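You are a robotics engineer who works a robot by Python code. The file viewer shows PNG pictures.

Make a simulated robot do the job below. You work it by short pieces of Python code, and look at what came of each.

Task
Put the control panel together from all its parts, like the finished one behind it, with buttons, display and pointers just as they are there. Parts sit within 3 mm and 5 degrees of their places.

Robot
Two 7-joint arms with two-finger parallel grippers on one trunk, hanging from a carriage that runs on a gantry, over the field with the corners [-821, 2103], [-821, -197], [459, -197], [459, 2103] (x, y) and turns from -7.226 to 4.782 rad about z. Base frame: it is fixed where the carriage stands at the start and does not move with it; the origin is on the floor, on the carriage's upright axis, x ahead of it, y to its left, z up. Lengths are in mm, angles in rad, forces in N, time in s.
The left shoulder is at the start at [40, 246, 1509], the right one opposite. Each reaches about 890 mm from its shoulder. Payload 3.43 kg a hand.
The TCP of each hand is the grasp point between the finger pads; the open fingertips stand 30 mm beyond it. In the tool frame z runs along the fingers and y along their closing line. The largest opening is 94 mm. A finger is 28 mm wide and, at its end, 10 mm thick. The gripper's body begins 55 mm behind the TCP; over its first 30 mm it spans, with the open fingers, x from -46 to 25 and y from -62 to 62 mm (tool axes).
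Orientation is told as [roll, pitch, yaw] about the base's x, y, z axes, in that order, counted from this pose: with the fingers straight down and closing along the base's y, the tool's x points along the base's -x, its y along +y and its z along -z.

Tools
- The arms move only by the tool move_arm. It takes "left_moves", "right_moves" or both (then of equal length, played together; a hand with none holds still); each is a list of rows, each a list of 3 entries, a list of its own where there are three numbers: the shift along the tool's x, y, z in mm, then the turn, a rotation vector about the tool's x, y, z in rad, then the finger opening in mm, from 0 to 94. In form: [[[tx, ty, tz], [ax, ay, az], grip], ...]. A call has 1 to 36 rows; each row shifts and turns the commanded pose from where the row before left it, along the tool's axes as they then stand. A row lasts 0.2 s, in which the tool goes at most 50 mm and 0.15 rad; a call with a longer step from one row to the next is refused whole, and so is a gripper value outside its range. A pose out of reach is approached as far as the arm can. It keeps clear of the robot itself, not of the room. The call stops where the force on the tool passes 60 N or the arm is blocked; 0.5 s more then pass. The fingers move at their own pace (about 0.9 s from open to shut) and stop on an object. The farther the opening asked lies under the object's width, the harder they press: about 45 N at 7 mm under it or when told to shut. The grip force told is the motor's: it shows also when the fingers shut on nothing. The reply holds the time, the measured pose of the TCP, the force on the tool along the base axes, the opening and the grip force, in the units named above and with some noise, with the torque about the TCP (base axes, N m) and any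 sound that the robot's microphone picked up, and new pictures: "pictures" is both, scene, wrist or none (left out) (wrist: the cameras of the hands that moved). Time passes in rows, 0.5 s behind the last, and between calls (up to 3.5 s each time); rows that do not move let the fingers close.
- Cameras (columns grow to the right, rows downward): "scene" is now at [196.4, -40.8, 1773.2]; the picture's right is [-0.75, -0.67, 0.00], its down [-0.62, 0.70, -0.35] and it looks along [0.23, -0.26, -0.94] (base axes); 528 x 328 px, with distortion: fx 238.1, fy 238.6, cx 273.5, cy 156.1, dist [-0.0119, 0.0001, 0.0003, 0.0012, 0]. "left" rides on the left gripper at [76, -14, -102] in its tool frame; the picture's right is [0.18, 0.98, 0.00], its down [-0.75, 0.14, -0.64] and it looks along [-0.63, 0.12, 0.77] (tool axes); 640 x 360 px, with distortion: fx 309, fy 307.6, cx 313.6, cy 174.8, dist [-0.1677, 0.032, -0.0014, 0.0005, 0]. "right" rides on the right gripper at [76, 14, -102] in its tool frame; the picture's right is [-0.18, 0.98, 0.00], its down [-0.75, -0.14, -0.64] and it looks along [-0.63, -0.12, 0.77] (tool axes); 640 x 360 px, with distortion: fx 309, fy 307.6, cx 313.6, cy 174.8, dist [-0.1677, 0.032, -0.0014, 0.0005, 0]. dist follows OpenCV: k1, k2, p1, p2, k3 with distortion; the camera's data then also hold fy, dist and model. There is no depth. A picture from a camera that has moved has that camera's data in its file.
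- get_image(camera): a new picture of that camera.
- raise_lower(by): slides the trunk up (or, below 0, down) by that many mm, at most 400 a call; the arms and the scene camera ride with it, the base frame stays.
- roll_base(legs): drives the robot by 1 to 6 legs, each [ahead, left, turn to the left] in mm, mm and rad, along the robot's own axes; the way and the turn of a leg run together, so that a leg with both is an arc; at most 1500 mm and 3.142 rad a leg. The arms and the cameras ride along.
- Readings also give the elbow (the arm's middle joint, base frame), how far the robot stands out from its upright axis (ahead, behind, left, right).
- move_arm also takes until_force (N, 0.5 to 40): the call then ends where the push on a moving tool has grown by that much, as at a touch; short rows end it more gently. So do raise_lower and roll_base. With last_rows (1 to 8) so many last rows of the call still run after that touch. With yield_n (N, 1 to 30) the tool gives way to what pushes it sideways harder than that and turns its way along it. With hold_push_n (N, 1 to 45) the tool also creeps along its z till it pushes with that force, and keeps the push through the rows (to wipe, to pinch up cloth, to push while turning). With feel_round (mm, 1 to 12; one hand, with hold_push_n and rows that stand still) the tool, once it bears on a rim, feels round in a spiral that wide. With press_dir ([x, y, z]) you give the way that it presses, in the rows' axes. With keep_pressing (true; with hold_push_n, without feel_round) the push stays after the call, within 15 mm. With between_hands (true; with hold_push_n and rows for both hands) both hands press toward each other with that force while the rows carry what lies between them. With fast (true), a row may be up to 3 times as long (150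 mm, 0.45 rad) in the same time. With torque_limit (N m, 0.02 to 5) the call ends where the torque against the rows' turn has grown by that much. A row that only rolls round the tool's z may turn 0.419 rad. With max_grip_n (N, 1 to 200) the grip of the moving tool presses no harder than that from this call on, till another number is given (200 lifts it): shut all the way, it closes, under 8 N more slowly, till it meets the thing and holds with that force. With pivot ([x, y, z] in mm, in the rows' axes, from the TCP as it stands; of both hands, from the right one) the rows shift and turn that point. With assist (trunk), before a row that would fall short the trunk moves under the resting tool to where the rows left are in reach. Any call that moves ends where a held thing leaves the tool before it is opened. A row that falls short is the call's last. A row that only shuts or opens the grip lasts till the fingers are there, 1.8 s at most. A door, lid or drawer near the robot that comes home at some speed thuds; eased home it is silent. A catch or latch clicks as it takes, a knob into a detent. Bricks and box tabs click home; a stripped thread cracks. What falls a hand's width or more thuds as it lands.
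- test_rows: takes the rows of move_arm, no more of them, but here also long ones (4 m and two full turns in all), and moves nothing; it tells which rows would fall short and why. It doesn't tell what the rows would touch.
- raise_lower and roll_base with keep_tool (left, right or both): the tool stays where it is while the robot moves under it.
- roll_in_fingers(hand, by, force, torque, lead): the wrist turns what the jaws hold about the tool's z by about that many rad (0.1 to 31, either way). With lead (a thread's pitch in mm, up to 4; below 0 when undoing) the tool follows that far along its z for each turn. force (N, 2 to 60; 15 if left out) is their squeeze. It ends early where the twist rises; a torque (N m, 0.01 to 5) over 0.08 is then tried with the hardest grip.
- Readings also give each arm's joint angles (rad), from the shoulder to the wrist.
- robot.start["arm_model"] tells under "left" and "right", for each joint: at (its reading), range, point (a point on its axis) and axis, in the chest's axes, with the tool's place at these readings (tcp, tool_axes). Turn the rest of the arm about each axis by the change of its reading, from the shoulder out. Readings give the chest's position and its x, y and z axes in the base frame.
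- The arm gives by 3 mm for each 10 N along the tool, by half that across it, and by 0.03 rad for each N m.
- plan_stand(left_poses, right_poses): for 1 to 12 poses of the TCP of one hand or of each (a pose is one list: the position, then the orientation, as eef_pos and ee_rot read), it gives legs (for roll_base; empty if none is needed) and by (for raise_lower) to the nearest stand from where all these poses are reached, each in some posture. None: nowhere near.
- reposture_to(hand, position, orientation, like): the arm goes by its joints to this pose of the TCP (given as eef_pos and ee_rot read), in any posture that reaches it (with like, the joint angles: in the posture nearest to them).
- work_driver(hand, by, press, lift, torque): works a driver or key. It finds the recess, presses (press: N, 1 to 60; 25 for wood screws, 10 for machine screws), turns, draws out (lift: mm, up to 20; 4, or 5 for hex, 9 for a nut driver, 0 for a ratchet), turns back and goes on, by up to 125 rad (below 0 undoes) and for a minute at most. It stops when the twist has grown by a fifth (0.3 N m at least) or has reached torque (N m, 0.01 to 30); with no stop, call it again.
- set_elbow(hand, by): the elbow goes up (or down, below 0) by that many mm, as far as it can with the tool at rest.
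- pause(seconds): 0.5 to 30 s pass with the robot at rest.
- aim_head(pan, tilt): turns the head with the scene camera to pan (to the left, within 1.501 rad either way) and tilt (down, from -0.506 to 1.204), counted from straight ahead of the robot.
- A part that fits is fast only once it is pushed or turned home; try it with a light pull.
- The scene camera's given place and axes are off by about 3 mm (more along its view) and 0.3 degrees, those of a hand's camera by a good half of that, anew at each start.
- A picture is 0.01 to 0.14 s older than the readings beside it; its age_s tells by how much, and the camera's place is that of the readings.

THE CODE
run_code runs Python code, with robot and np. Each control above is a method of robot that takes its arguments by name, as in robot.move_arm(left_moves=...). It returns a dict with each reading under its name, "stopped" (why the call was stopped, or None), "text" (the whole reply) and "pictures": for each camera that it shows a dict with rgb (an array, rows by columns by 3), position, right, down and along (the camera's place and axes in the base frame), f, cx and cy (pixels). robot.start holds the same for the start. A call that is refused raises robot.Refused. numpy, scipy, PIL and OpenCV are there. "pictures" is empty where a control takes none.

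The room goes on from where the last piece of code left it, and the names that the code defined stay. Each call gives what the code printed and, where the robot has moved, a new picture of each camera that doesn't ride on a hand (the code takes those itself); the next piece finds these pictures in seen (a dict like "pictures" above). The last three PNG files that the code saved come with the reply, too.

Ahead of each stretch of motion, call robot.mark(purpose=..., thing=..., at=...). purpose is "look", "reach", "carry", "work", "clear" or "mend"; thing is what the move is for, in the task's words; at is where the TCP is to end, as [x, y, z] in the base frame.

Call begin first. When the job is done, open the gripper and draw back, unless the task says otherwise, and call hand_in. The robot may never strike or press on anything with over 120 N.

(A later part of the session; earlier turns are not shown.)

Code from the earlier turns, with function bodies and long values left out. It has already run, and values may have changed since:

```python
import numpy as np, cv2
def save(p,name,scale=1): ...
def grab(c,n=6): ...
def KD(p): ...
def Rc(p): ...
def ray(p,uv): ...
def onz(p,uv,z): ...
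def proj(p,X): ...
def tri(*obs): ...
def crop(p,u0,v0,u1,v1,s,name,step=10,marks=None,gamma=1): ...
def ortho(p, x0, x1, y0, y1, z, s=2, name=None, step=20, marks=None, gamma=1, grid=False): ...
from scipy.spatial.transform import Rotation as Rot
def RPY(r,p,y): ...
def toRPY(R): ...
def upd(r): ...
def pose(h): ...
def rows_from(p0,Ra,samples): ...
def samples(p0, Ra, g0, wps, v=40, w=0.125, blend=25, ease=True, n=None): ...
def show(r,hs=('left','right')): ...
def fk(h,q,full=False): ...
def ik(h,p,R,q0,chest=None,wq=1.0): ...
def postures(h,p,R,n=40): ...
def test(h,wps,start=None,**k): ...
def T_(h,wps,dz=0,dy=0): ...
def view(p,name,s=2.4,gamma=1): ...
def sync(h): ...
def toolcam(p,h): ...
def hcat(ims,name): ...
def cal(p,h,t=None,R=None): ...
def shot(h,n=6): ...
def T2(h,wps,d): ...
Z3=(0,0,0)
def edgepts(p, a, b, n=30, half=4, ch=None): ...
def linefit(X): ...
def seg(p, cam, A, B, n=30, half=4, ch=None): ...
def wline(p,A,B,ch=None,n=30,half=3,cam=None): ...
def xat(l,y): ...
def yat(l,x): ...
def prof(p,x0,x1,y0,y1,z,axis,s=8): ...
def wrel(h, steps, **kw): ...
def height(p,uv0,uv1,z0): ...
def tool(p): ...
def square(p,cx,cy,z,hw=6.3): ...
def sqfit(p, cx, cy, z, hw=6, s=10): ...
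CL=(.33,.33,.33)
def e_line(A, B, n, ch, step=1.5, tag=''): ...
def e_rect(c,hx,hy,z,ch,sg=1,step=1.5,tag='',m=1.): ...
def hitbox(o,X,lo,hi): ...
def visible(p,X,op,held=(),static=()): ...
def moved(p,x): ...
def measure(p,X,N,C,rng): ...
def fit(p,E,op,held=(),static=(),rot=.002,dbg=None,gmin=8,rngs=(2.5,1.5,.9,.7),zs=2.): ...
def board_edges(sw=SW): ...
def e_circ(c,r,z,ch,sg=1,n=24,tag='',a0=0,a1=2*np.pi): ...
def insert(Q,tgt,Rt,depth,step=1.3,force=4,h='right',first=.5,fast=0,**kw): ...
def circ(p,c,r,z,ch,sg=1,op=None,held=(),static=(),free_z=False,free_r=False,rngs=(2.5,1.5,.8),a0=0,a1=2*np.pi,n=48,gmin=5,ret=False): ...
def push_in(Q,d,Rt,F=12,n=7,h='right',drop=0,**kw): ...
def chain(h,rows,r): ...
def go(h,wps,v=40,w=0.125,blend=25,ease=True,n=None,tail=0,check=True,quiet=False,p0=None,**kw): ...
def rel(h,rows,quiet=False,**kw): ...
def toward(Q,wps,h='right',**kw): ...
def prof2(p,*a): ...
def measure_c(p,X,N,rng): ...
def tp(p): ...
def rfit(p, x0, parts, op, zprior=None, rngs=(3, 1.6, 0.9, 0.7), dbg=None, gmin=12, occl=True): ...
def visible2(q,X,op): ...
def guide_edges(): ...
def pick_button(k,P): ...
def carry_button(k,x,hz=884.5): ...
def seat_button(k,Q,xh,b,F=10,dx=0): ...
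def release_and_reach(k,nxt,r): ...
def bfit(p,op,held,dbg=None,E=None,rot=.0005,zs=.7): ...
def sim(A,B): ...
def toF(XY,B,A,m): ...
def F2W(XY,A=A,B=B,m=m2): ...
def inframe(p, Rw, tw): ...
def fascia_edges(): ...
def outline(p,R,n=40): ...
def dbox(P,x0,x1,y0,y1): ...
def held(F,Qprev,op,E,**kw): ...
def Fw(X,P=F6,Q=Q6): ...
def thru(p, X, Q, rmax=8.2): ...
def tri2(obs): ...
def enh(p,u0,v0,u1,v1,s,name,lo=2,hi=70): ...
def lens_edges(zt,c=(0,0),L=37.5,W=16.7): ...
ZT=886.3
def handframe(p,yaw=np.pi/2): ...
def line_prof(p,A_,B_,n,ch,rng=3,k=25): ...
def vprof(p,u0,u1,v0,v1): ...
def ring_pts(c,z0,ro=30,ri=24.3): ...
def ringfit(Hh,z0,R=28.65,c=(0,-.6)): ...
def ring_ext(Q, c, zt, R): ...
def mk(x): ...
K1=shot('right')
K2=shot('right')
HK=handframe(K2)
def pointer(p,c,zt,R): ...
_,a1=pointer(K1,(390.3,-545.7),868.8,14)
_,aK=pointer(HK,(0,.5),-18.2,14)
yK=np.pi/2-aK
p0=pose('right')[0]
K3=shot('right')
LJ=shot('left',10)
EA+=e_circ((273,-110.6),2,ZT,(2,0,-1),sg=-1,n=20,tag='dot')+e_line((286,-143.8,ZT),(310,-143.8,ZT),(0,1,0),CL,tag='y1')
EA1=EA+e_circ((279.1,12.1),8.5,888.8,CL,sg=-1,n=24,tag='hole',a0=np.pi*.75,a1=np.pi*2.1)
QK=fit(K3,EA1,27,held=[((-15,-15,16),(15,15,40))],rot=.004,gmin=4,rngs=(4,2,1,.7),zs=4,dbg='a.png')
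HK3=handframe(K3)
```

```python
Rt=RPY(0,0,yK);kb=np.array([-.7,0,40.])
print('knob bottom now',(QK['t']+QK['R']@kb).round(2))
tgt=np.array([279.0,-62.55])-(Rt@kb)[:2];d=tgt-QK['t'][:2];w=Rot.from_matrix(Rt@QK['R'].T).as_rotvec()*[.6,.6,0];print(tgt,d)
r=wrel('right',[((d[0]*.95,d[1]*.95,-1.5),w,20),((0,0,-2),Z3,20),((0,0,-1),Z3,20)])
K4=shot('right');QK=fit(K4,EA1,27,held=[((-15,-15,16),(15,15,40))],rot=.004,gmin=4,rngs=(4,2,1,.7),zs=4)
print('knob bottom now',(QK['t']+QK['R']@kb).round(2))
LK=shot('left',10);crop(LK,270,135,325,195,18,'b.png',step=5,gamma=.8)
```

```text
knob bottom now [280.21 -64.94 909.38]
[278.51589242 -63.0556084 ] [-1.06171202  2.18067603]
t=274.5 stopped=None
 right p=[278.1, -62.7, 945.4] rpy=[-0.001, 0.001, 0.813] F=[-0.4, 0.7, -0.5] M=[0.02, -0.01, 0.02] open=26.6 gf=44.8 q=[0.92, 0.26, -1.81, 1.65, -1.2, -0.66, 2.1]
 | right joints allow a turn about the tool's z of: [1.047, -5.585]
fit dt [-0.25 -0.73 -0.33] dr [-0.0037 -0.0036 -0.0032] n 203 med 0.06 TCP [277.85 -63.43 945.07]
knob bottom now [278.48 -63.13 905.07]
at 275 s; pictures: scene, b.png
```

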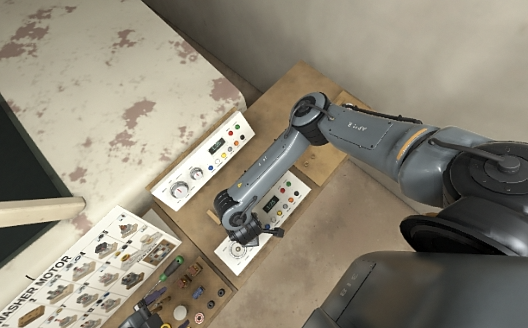

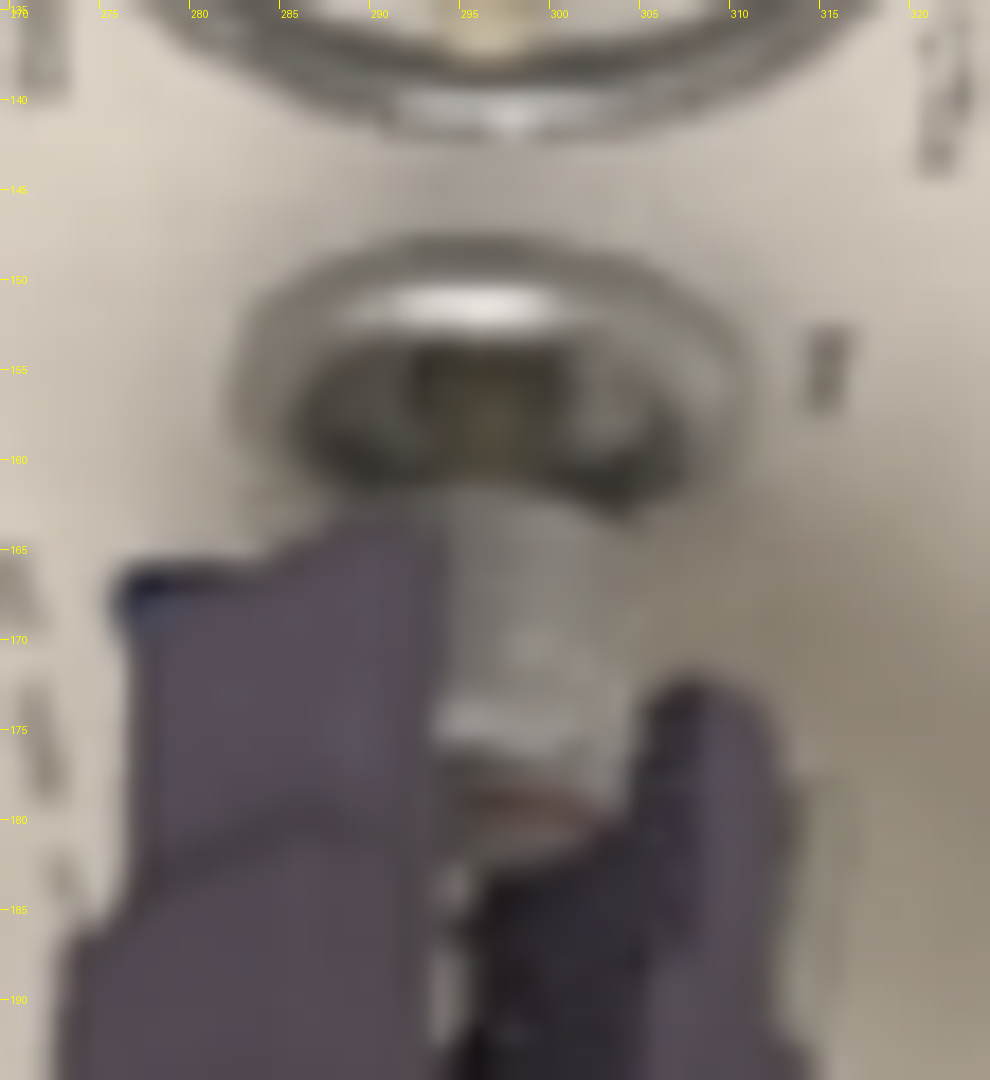

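```python
r=wrel('right',[((.5,.55,-.8),(0,0,-.002),20)]+[((0,0,-1.2),Z3,20)]*3+[((0,0,-2),Z3,20)]*8,until_force=8)
K5=shot('right');QK=fit(K5,EA1,27,held=[((-15,-15,16),(15,15,40))],rot=.004,gmin=4,rngs=(4,2,1,.7),zs=4)
print('knob bottom now',(QK['t']+QK['R']@kb).round(2))
crop(K5,220,30,420,200,7,'a.png',step=20,gamma=.8)
LK=shot('left',10);crop(LK,270,135,325,195,18,'b.png',step=5,gamma=.8)
```

```text
t=277.4 stopped=stopped in row 12 (right hand): the force on the tool changed by as much as was asked; the commanded pose now lies on the row's line, as far along as the tool got
 right p=[279.1, -62.4, 929.9] rpy=[0.004, 0.0, 0.804] F=[2.6, -2.4, -1.4] M=[0.09, 0.05, 0.01] open=26.6 gf=44.7 q=[0.9, 0.25, -1.82, 1.6, -1.14, -0.66, 2.05]
 | right joints allow a turn about the tool's z of: [4.363, -5.585]
 | heard: snap
 | stopped in row 12 (right hand): the force on the tool changed by as much as was asked; the commanded pose now lies on the row's line, as far along as the tool got
fit dt [-0.19 -0.37 -0.45] dr [-0.0017 -0.0025 -0.0001] n 184 med 0.06 TCP [278.91 -62.77 929.45]
knob bottom now [279.38 -62.22 889.45]
at 277 s; pictures: scene, a.png, b.png
```

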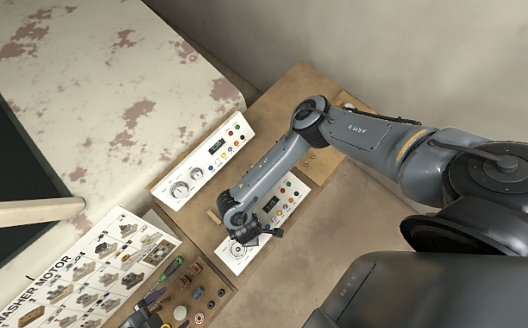

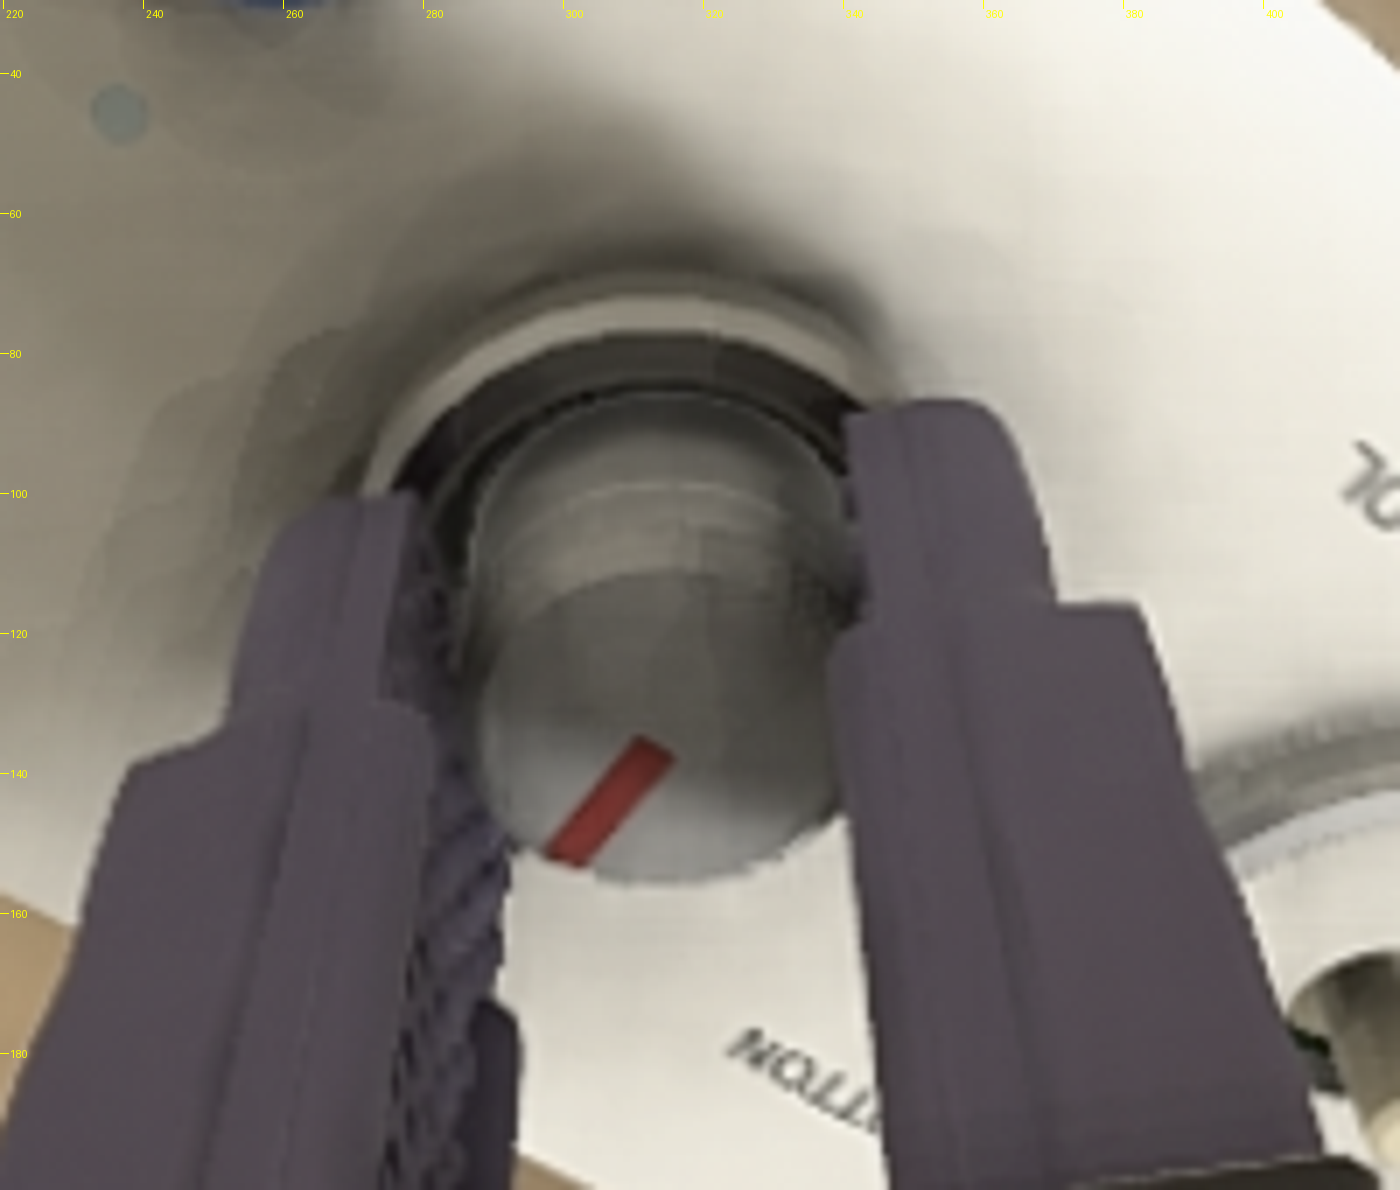

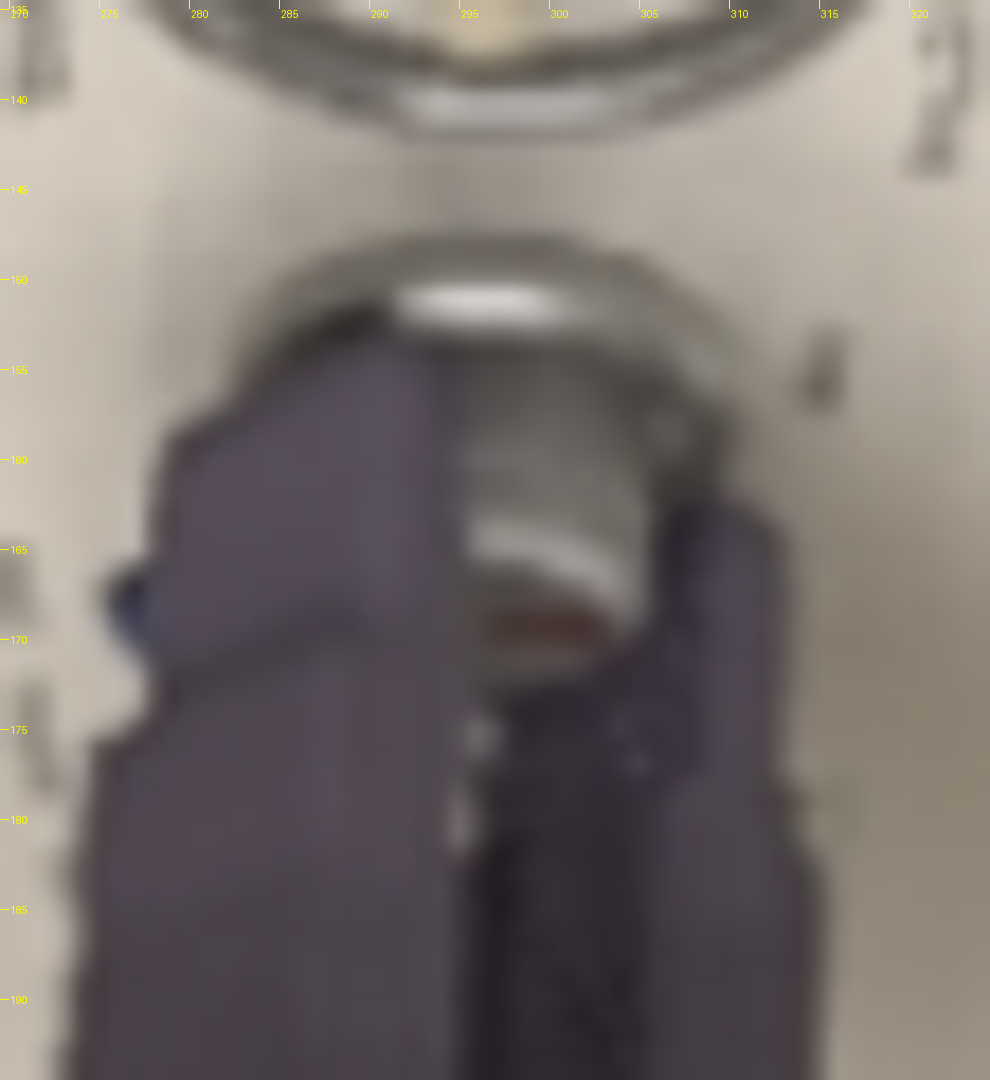

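```python
pointer(QK,(279,-62.5),QK['t'][2]-19,14)
robot.mark(purpose='work',thing='small knob',at=[279,-62.6,930.5])
r=wrel('right',[((0,0,.7),Z3,20),((0,0,.6),Z3,20),(Z3,Z3,20),(Z3,Z3,20)])
fz=r['right_mean force'][2];print(fz)
if fz<-2.5:
    robot.mark(purpose='clear',thing='small knob',at=[279,-62.6,965])
    r=wrel('right',[((0,0,-1),Z3,40),(Z3,Z3,40)])
    K6=shot('right');QK=fit(K6,EA1,40,held=[((-15,-15,16),(15,15,40))],rot=.004,gmin=4,rngs=(4,2,1,.7),zs=4);pointer(QK,(279,-62.5),910.4,14)
    assert r['right_opening']>36
    p0=pose('right')[0]
    robot.mark(purpose='reach',thing='big knob',at=[327,-722,887])
    r=go('right',[((p0[0],p0[1],958),None,40),((282,-100,968),RPY(0,0,.9),58),((326,-700,945),RPY(0,0,2.51),58),((327,-722,910),None,None)],v=42,w=.135,blend=12,tail=1)
    print(r['right_elbow'])
    K7=shot('right')
    crop(K7,170,0,470,215,5,'a.png',step=20,gamma=1.2)
    ortho(K7,292,362,-757,-687,867.8,15,'b.png',step=2,gamma=1.2)
    LH=shot('left',10);crop(LH,260,102,335,185,14,'c.png',step=5,gamma=.8)
```

```text
pointer mid [7.14 0.38] axis deg -0.1 len,wid [11.   2.9]
t=278.2 stopped=None
 right p=[279.1, -62.4, 929.9] rpy=[0.004, 0.0, 0.804] F=[3.3, -2.5, -2.9] M=[0.14, 0.05, -0.03] open=26.6 gf=44.2 q=[0.9, 0.25, -1.82, 1.6, -1.14, -0.66, 2.05]
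 | right joints allow a turn about the tool's z of: [4.363, -5.585]
-2.47
at 278 s; pictures: scene
```

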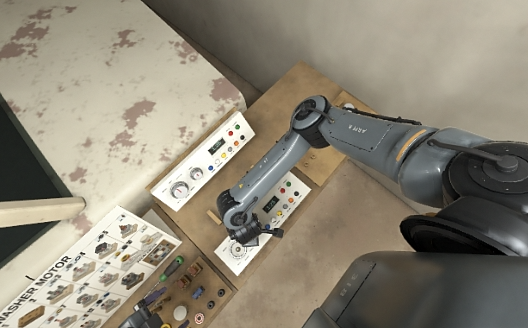

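```python
robot.mark(purpose='clear',thing='small knob',at=[279,-62.6,965])
r=rel('right',[(Z3,Z3,40)])
K6=shot('right');QK=fit(K6,EA1,40,held=[((-15,-15,16),(15,15,40))],rot=.004,gmin=4,rngs=(4,2,1,.7),zs=4);pointer(QK,(279,-62.5),910.4,14)
assert r['right_opening']>36
p0=pose('right')[0]
robot.mark(purpose='reach',thing='big knob',at=[327,-722,887])
r=go('right',[((p0[0],p0[1],960),None,40),((282,-100,970),RPY(0,0,.9),58),((326,-700,945),RPY(0,0,2.51),58),((327,-722,910),None,None)],v=42,w=.135,blend=12,tail=1)
print(r['right_elbow'])
K7=shot('right')
crop(K7,170,0,470,215,5,'a.png',step=20,gamma=1.2)
ortho(K7,292,362,-757,-687,868.5,15,'b.png',step=2,gamma=1.2)
LH=shot('left',10);crop(LH,260,102,335,185,14,'c.png',step=5,gamma=.8)
```

```text
t=279.9 stopped=None
 right p=[278.9, -62.2, 929.9] rpy=[0.008, 0.0, 0.805] F=[-0.4, -0.4, -0.7] M=[0.03, 0.01, 0.0] open=39.9 gf=0.1 q=[0.9, 0.26, -1.82, 1.6, -1.14, -0.66, 2.05]
 | right joints allow a turn about the tool's z of: [4.363, -5.411]
fit dt [-0.23 -0.42 -0.49] dr [-0.0034 -0.0035 -0.0013] n 185 med 0.07 TCP [278.67 -62.62 929.41]
pointer mid [7.25 0.35] axis deg 0.2 len,wid [10.9  3. ]
t=284.0 stopped=None
 right p=[324.7, -724.4, 912.1] rpy=[-0.004, -0.002, 2.508] F=[0.8, 1.0, -0.5] M=[-0.02, 0.01, -0.03] open=57.6 gf=0.0 q=[0.96, 1.06, -2.15, 0.77, -0.47, 0.45, -0.86]
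 | right joints allow a turn about the tool's z of: [6.283, -2.443]
 rows 20 err [-2.3 -2.4  2.1]
[181.0, -565.9, 1385.2]
at 284 s; pictures: scene, a.png, b.png, c.png
```

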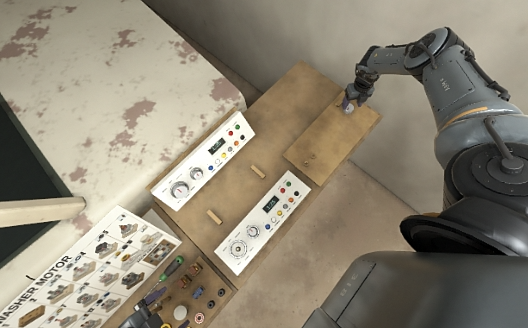

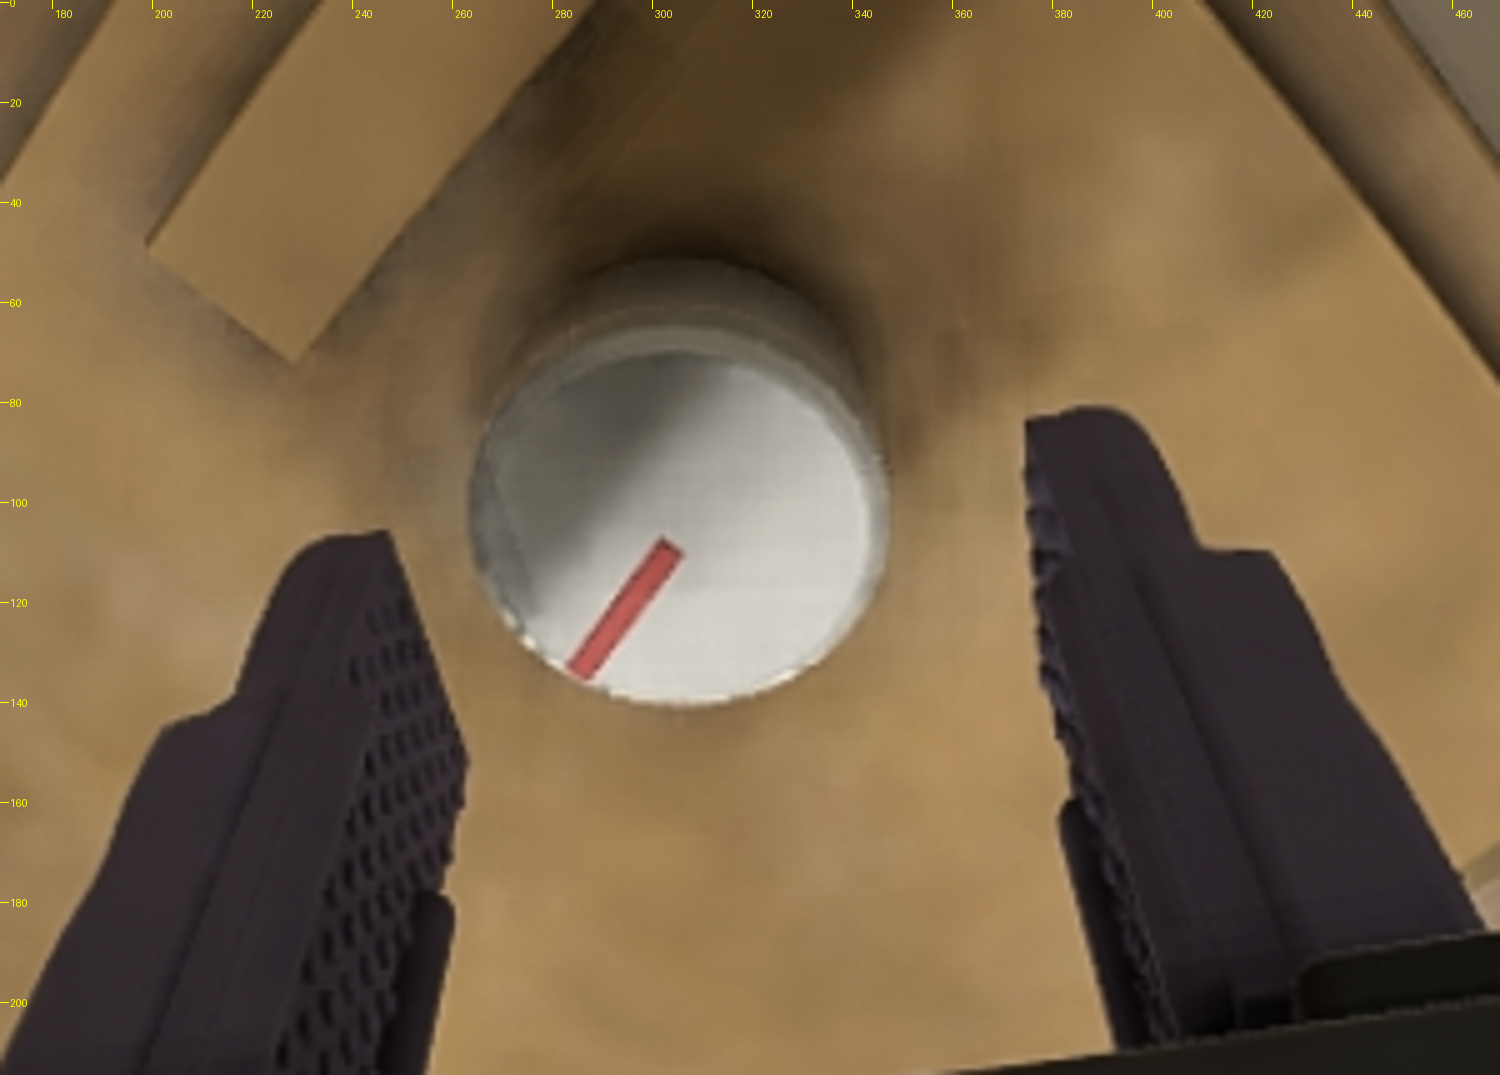

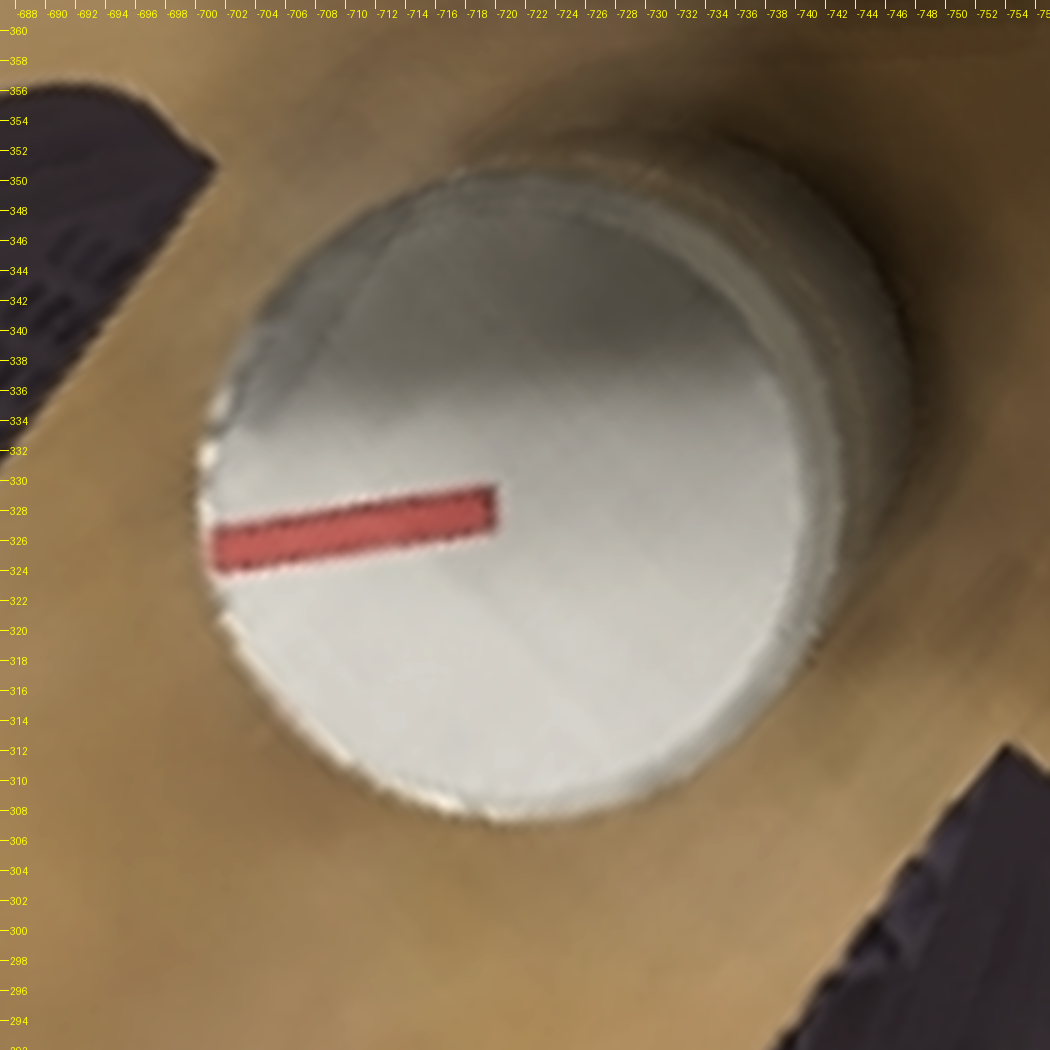

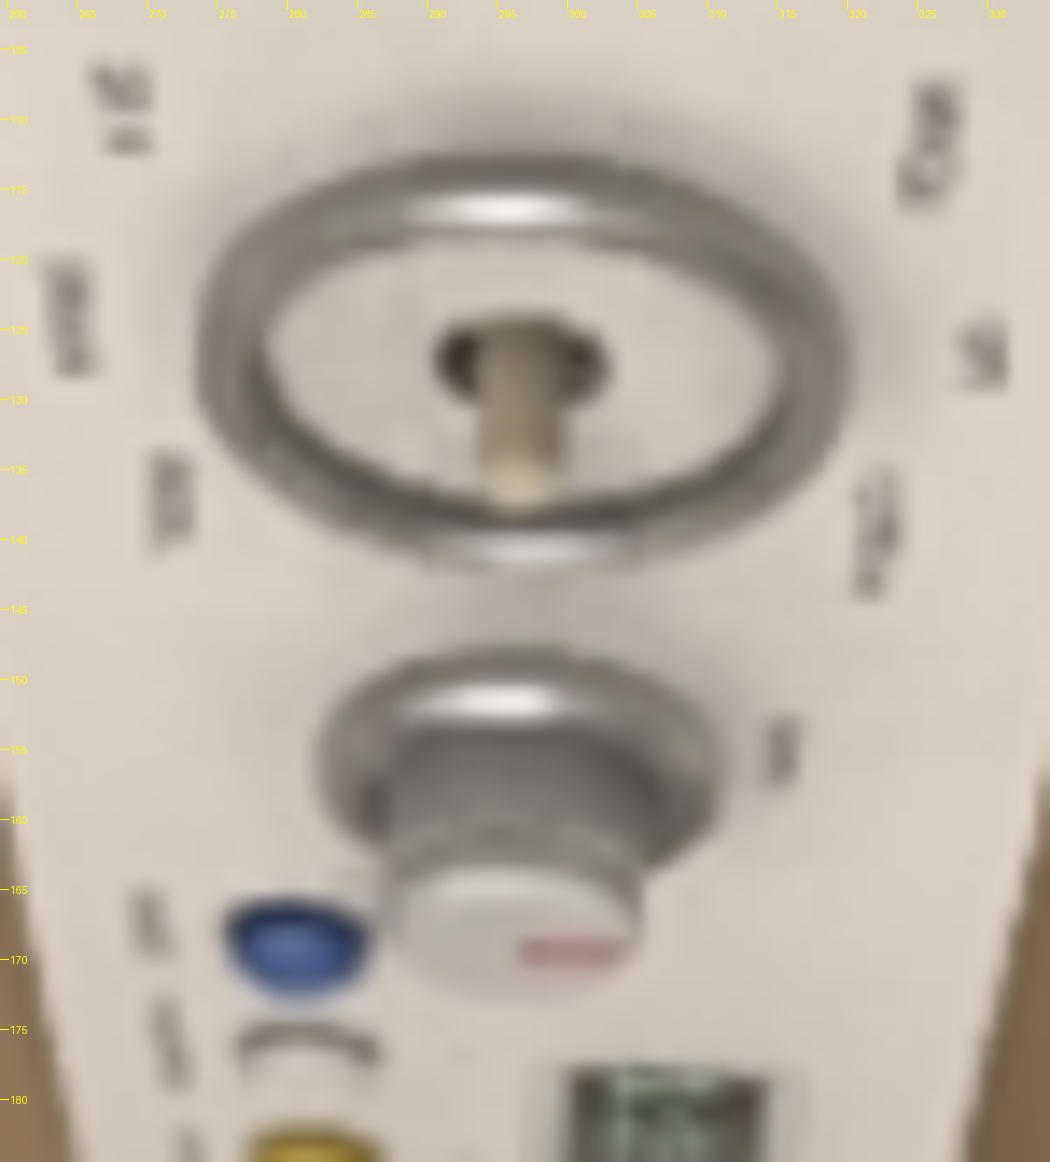

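```python
print('block corner',onz(K7,np.array([228,72.]),856).round(1))
_,a1=pointer(K7,(328.4,-720.8),868.5,22)
r=toward(K7,[((328.3,-720.8,899),RPY(0,0,2.51),56),((328.3,-720.8,887.5),None,53)],v=10,blend=2,quiet=True)
r=rel('right',[(Z3,Z3,36)])
K8=shot('right');HK=handframe(K8)
_,aK=pointer(HK,(0,.5),-18.7,22);yB=np.pi/2-aK;print('final yaw',yB,'from world',2.51-a1)
ortho(HK,-28,28,-38,28,-18.7,19,'b.png',step=2,gamma=.8)
for nm,A_,B_,n,o in [('far',(-2,20.5,-18.7),(2,20.5,-18.7),(0,1,0),20.5),('near',(-3,-24.5,-18.7),(1,-24.5,-18.7),(0,1,0),-24.5)]:
    s,v=line_prof(HK,A_,B_,n,(0,0,1),rng=7.5 if nm=='near' else 3,k=7);print(nm,' '.join(f'{a+o:.1f}:{b:.0f}' for a,b in zip(s[::3],v[::3])))
```

```text
block corner [ 368.1 -704.   856. ]
pointer mid [-1.7  10.02] axis deg 99.0 len,wid [18.1  2.4]
t=286.0 stopped=None
 right p=[328.8, -718.1, 887.0] rpy=[0.003, -0.003, 2.509] F=[-0.2, -0.1, -0.3] M=[0.02, -0.01, -0.02] open=42.5 gf=31.5 q=[0.87, 0.97, -2.14, 0.63, -0.42, 0.5, -0.82]
 | right joints allow a turn about the tool's z of: [4.363, -2.443]
pointer mid [7.13 6.67] axis deg 45.2 len,wid [18.4  2.6]
final yaw 0.7825136202103953 from world 0.7813159625107164
far 17.5:202 17.8:202 18.1:202 18.4:203 18.7:203 19.0:202 19.3:201 19.6:199 19.9:184 20.2:153 20.5:123 20.8:101 21.1:92 21.4:89 21.7:91 22.0:92 22.3:92 22.6:91 22.9:91 23.2:91 23.5:92
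near -32.0:30 -31.7:29 -31.4:28 -31.1:26 -30.8:24 -30.5:22 -30.2:26 -29.9:34 -29.6:37 -29.3:39 -29.0:40 -28.7:43 -28.4:45 -28.1:47 -27.8:49 -27.5:52 -27.2:54 -26.9:56 -26.6:58 -26.3:60 -26.0:61 -25.7:63 -25.4:66 -25.1:70 -24.8:73 -24.5:73 -24.2:72 -23.9:73 -23.6:74 -23.3:76 -23.0:80 -22.7:88 -22.4:97 -22.1:102 -21.8:103 -21.5:101 -21.2:100 -20.9:100 -20.6:103 -20.3:105 -20.0:96 -19.7:75 -19.4:66 -19.1:70 -18.8:73 -18.5:73 -18.2:73 -17.9:74 -17.6:74 -17.3:74 -17.0:74
at 286 s; pictures: scene, b.png
```

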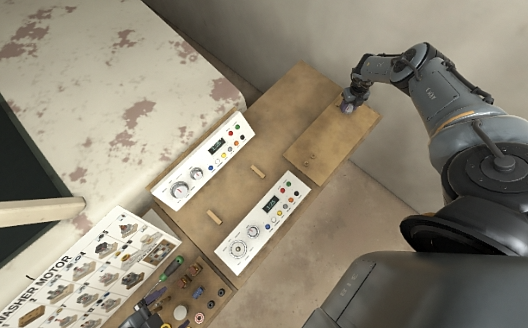

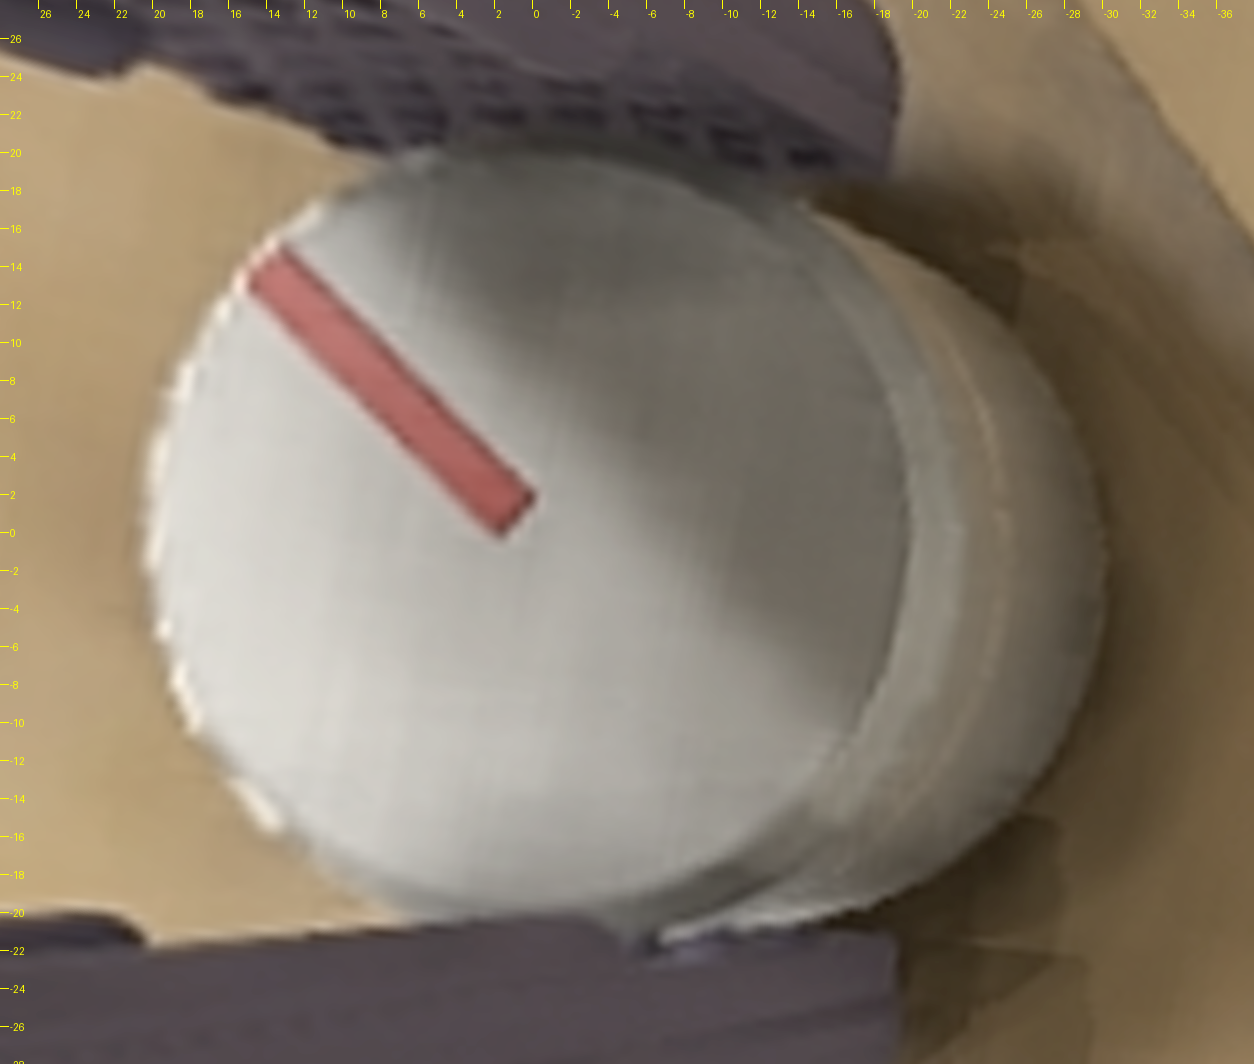

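```python
robot.mark(purpose='carry',thing='big knob',at=[279.4,12.4,929.4])
p0=pose('right')[0];kb=np.array([.4,0,40.]);Rt=RPY(0,0,yB);sh=np.array([279.1,12.05]);tgt=sh-(Rt@kb)[:2]
r=go('right',[((p0[0],p0[1],915),None,None),((320,-640,966),RPY(0,0,2.35),None),((tgt[0],-10,976),Rt,None),((*tgt,964),None,None),((*tgt,949),None,None)],v=38,w=.135,blend=10,tail=1)
K9=shot('right')
EB=e_line((222,-70,ZT),(222,70,ZT),(1,0,0),(0,0,1),step=2,tag='front')+e_line((336,-120,ZT),(336,70,ZT),(-1,0,0),(0,0,1),step=2,tag='back')+e_line((226,73.8,ZT),(332,73.8,ZT),(0,-1,0),(0,0,1),step=1.2,tag='end')
HB=[((-23,-23,16),(23,23,40))]
QK=fit(K9,EB,43,held=HB,rot=.004,gmin=4,rngs=(4,2,1,.7),zs=4,dbg='a.png')
print('knob bottom now',(QK['t']+QK['R']@kb).round(2),'rot err',Rot.from_matrix(Rt@QK['R'].T).as_rotvec().round(4))
pointer(QK,QK['t'][:2],QK['t'][2]-19,22)
LK=shot('left',10);crop(LK,260,102,335,185,14,'b.png',step=5,gamma=.8)
```

```text
t=291.1 stopped=None
 right p=[279.1, 14.8, 947.6] rpy=[-0.001, 0.0, 0.782] F=[0.1, -0.3, 0.0] M=[-0.01, 0.02, -0.01] open=42.6 gf=44.4 q=[0.96, 0.02, -1.86, 1.46, -1.2, -0.58, 2.22]
 | right joints allow a turn about the tool's z of: [1.047, -5.76]
 rows 24 err [-0.3  2.5 -1.4]
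fit dt [ 0.74 -1.72 -1.35] dr [-0.0004 -0.0013  0.0014] n 134 med 0.07 TCP [279.84  13.08 946.25]
    {'back': (0.0, 61), 'end': (0.01, 44), 'front': (-0.0, 29)}
knob bottom now [279.64  12.75 906.25] rot err [ 0.0011  0.002  -0.0009]
pointer mid [10.73  0.05] axis deg -0.1 len,wid [18.9  2.9]
at 291 s; pictures: scene, a.png, b.png
```

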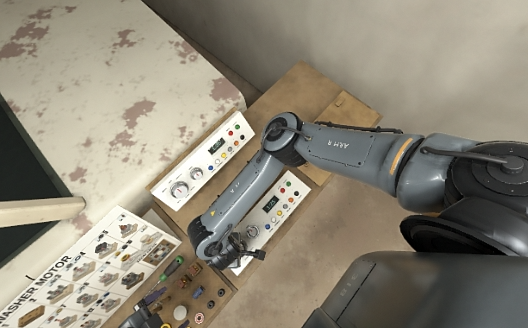

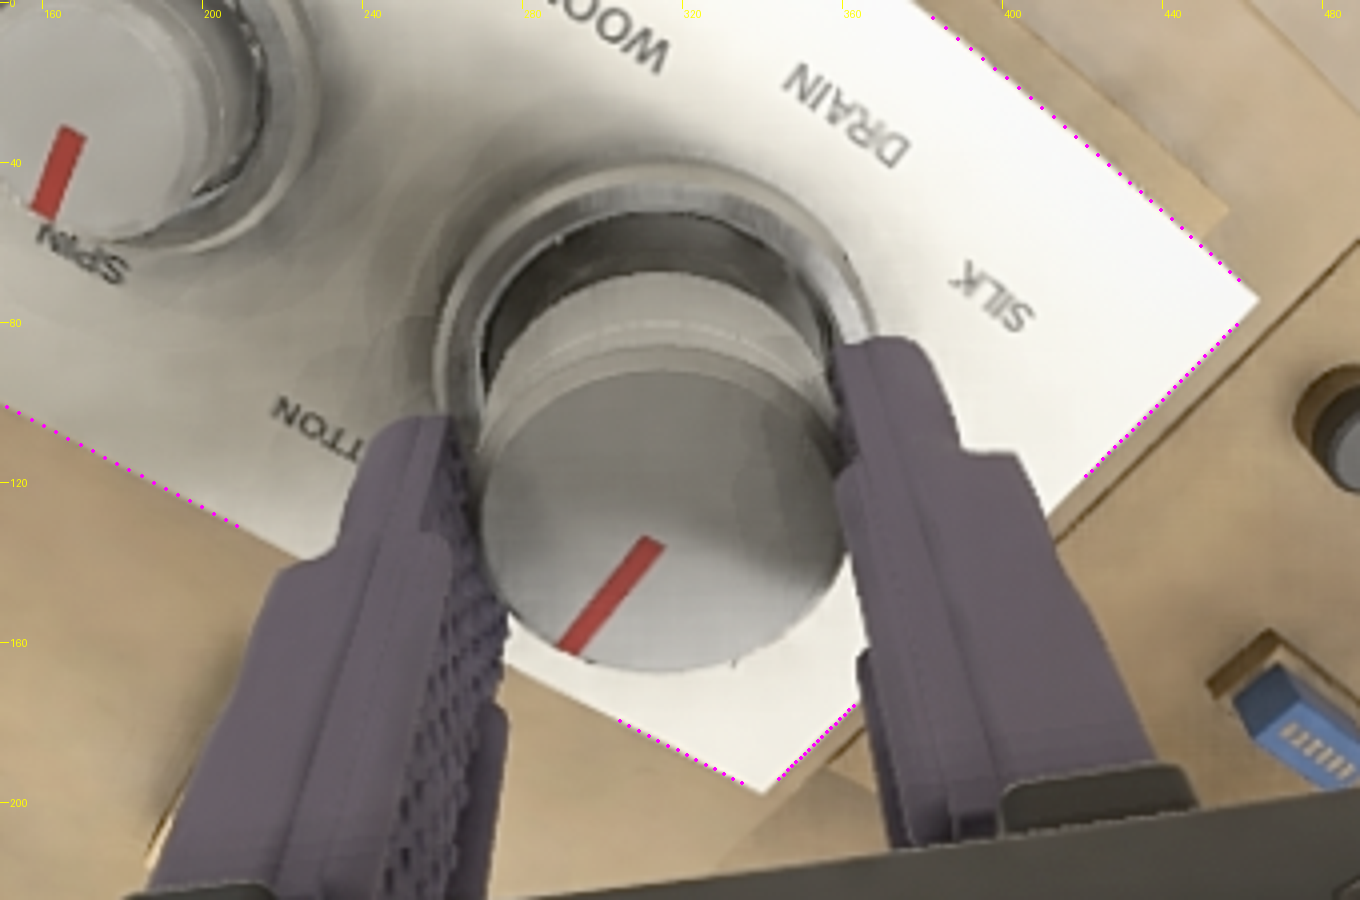

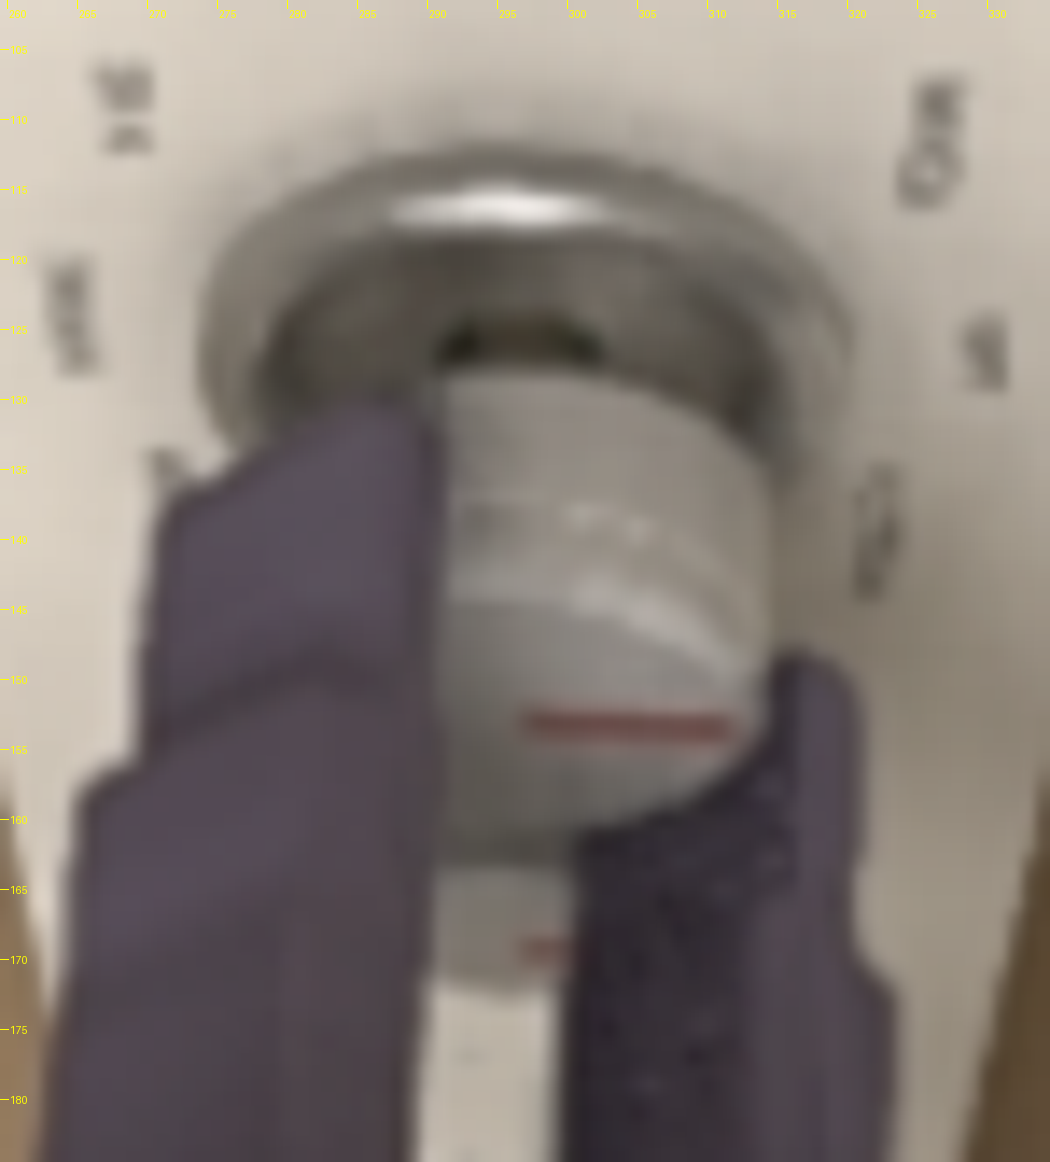

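```python
r=wrel('right',[((-.5,-.65,-1.2),Z3,36)]+[((0,0,-1.2),Z3,36)]*3+[((0,0,-2),Z3,36)]*8,until_force=8)
K10=shot('right');QK=fit(K10,EB,43,held=HB,rot=.004,gmin=4,rngs=(4,2,1,.7),zs=4)
print('knob bottom now',(QK['t']+QK['R']@kb).round(2));pointer(QK,QK['t'][:2],QK['t'][2]-19,22)
crop(K10,220,30,420,200,7,'a.png',step=20,gamma=.8)
LK=shot('left',10);crop(LK,260,102,335,185,14,'b.png',step=5,gamma=.8)
```

```text
t=294.3 stopped=stopped in row 12 (right hand): the force on the tool changed by as much as was asked; the commanded pose now lies on the row's line, as far along as the tool got
 right p=[277.8, 12.0, 931.7] rpy=[0.002, -0.002, 0.782] F=[2.0, 1.9, -0.1] M=[0.0, 0.0, 0.01] open=42.6 gf=44.8 q=[0.93, 0.02, -1.87, 1.42, -1.15, -0.58, 2.16]
 | right joints allow a turn about the tool's z of: [3.84, -5.585]
 | heard: snap
 | stopped in row 12 (right hand): the force on the tool changed by as much as was asked; the commanded pose now lies on the row's line, as far along as the tool got
fit dt [ 1.54 -0.17 -1.54] dr [ 0.0002 -0.0012  0.0011] n 127 med 0.09 TCP [279.34  11.83 930.16]
knob bottom now [279.1   11.67 890.16]
pointer mid [10.73  0.12] axis deg -0.2 len,wid [19.   2.9]
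at 294 s; pictures: scene, a.png, b.png
```

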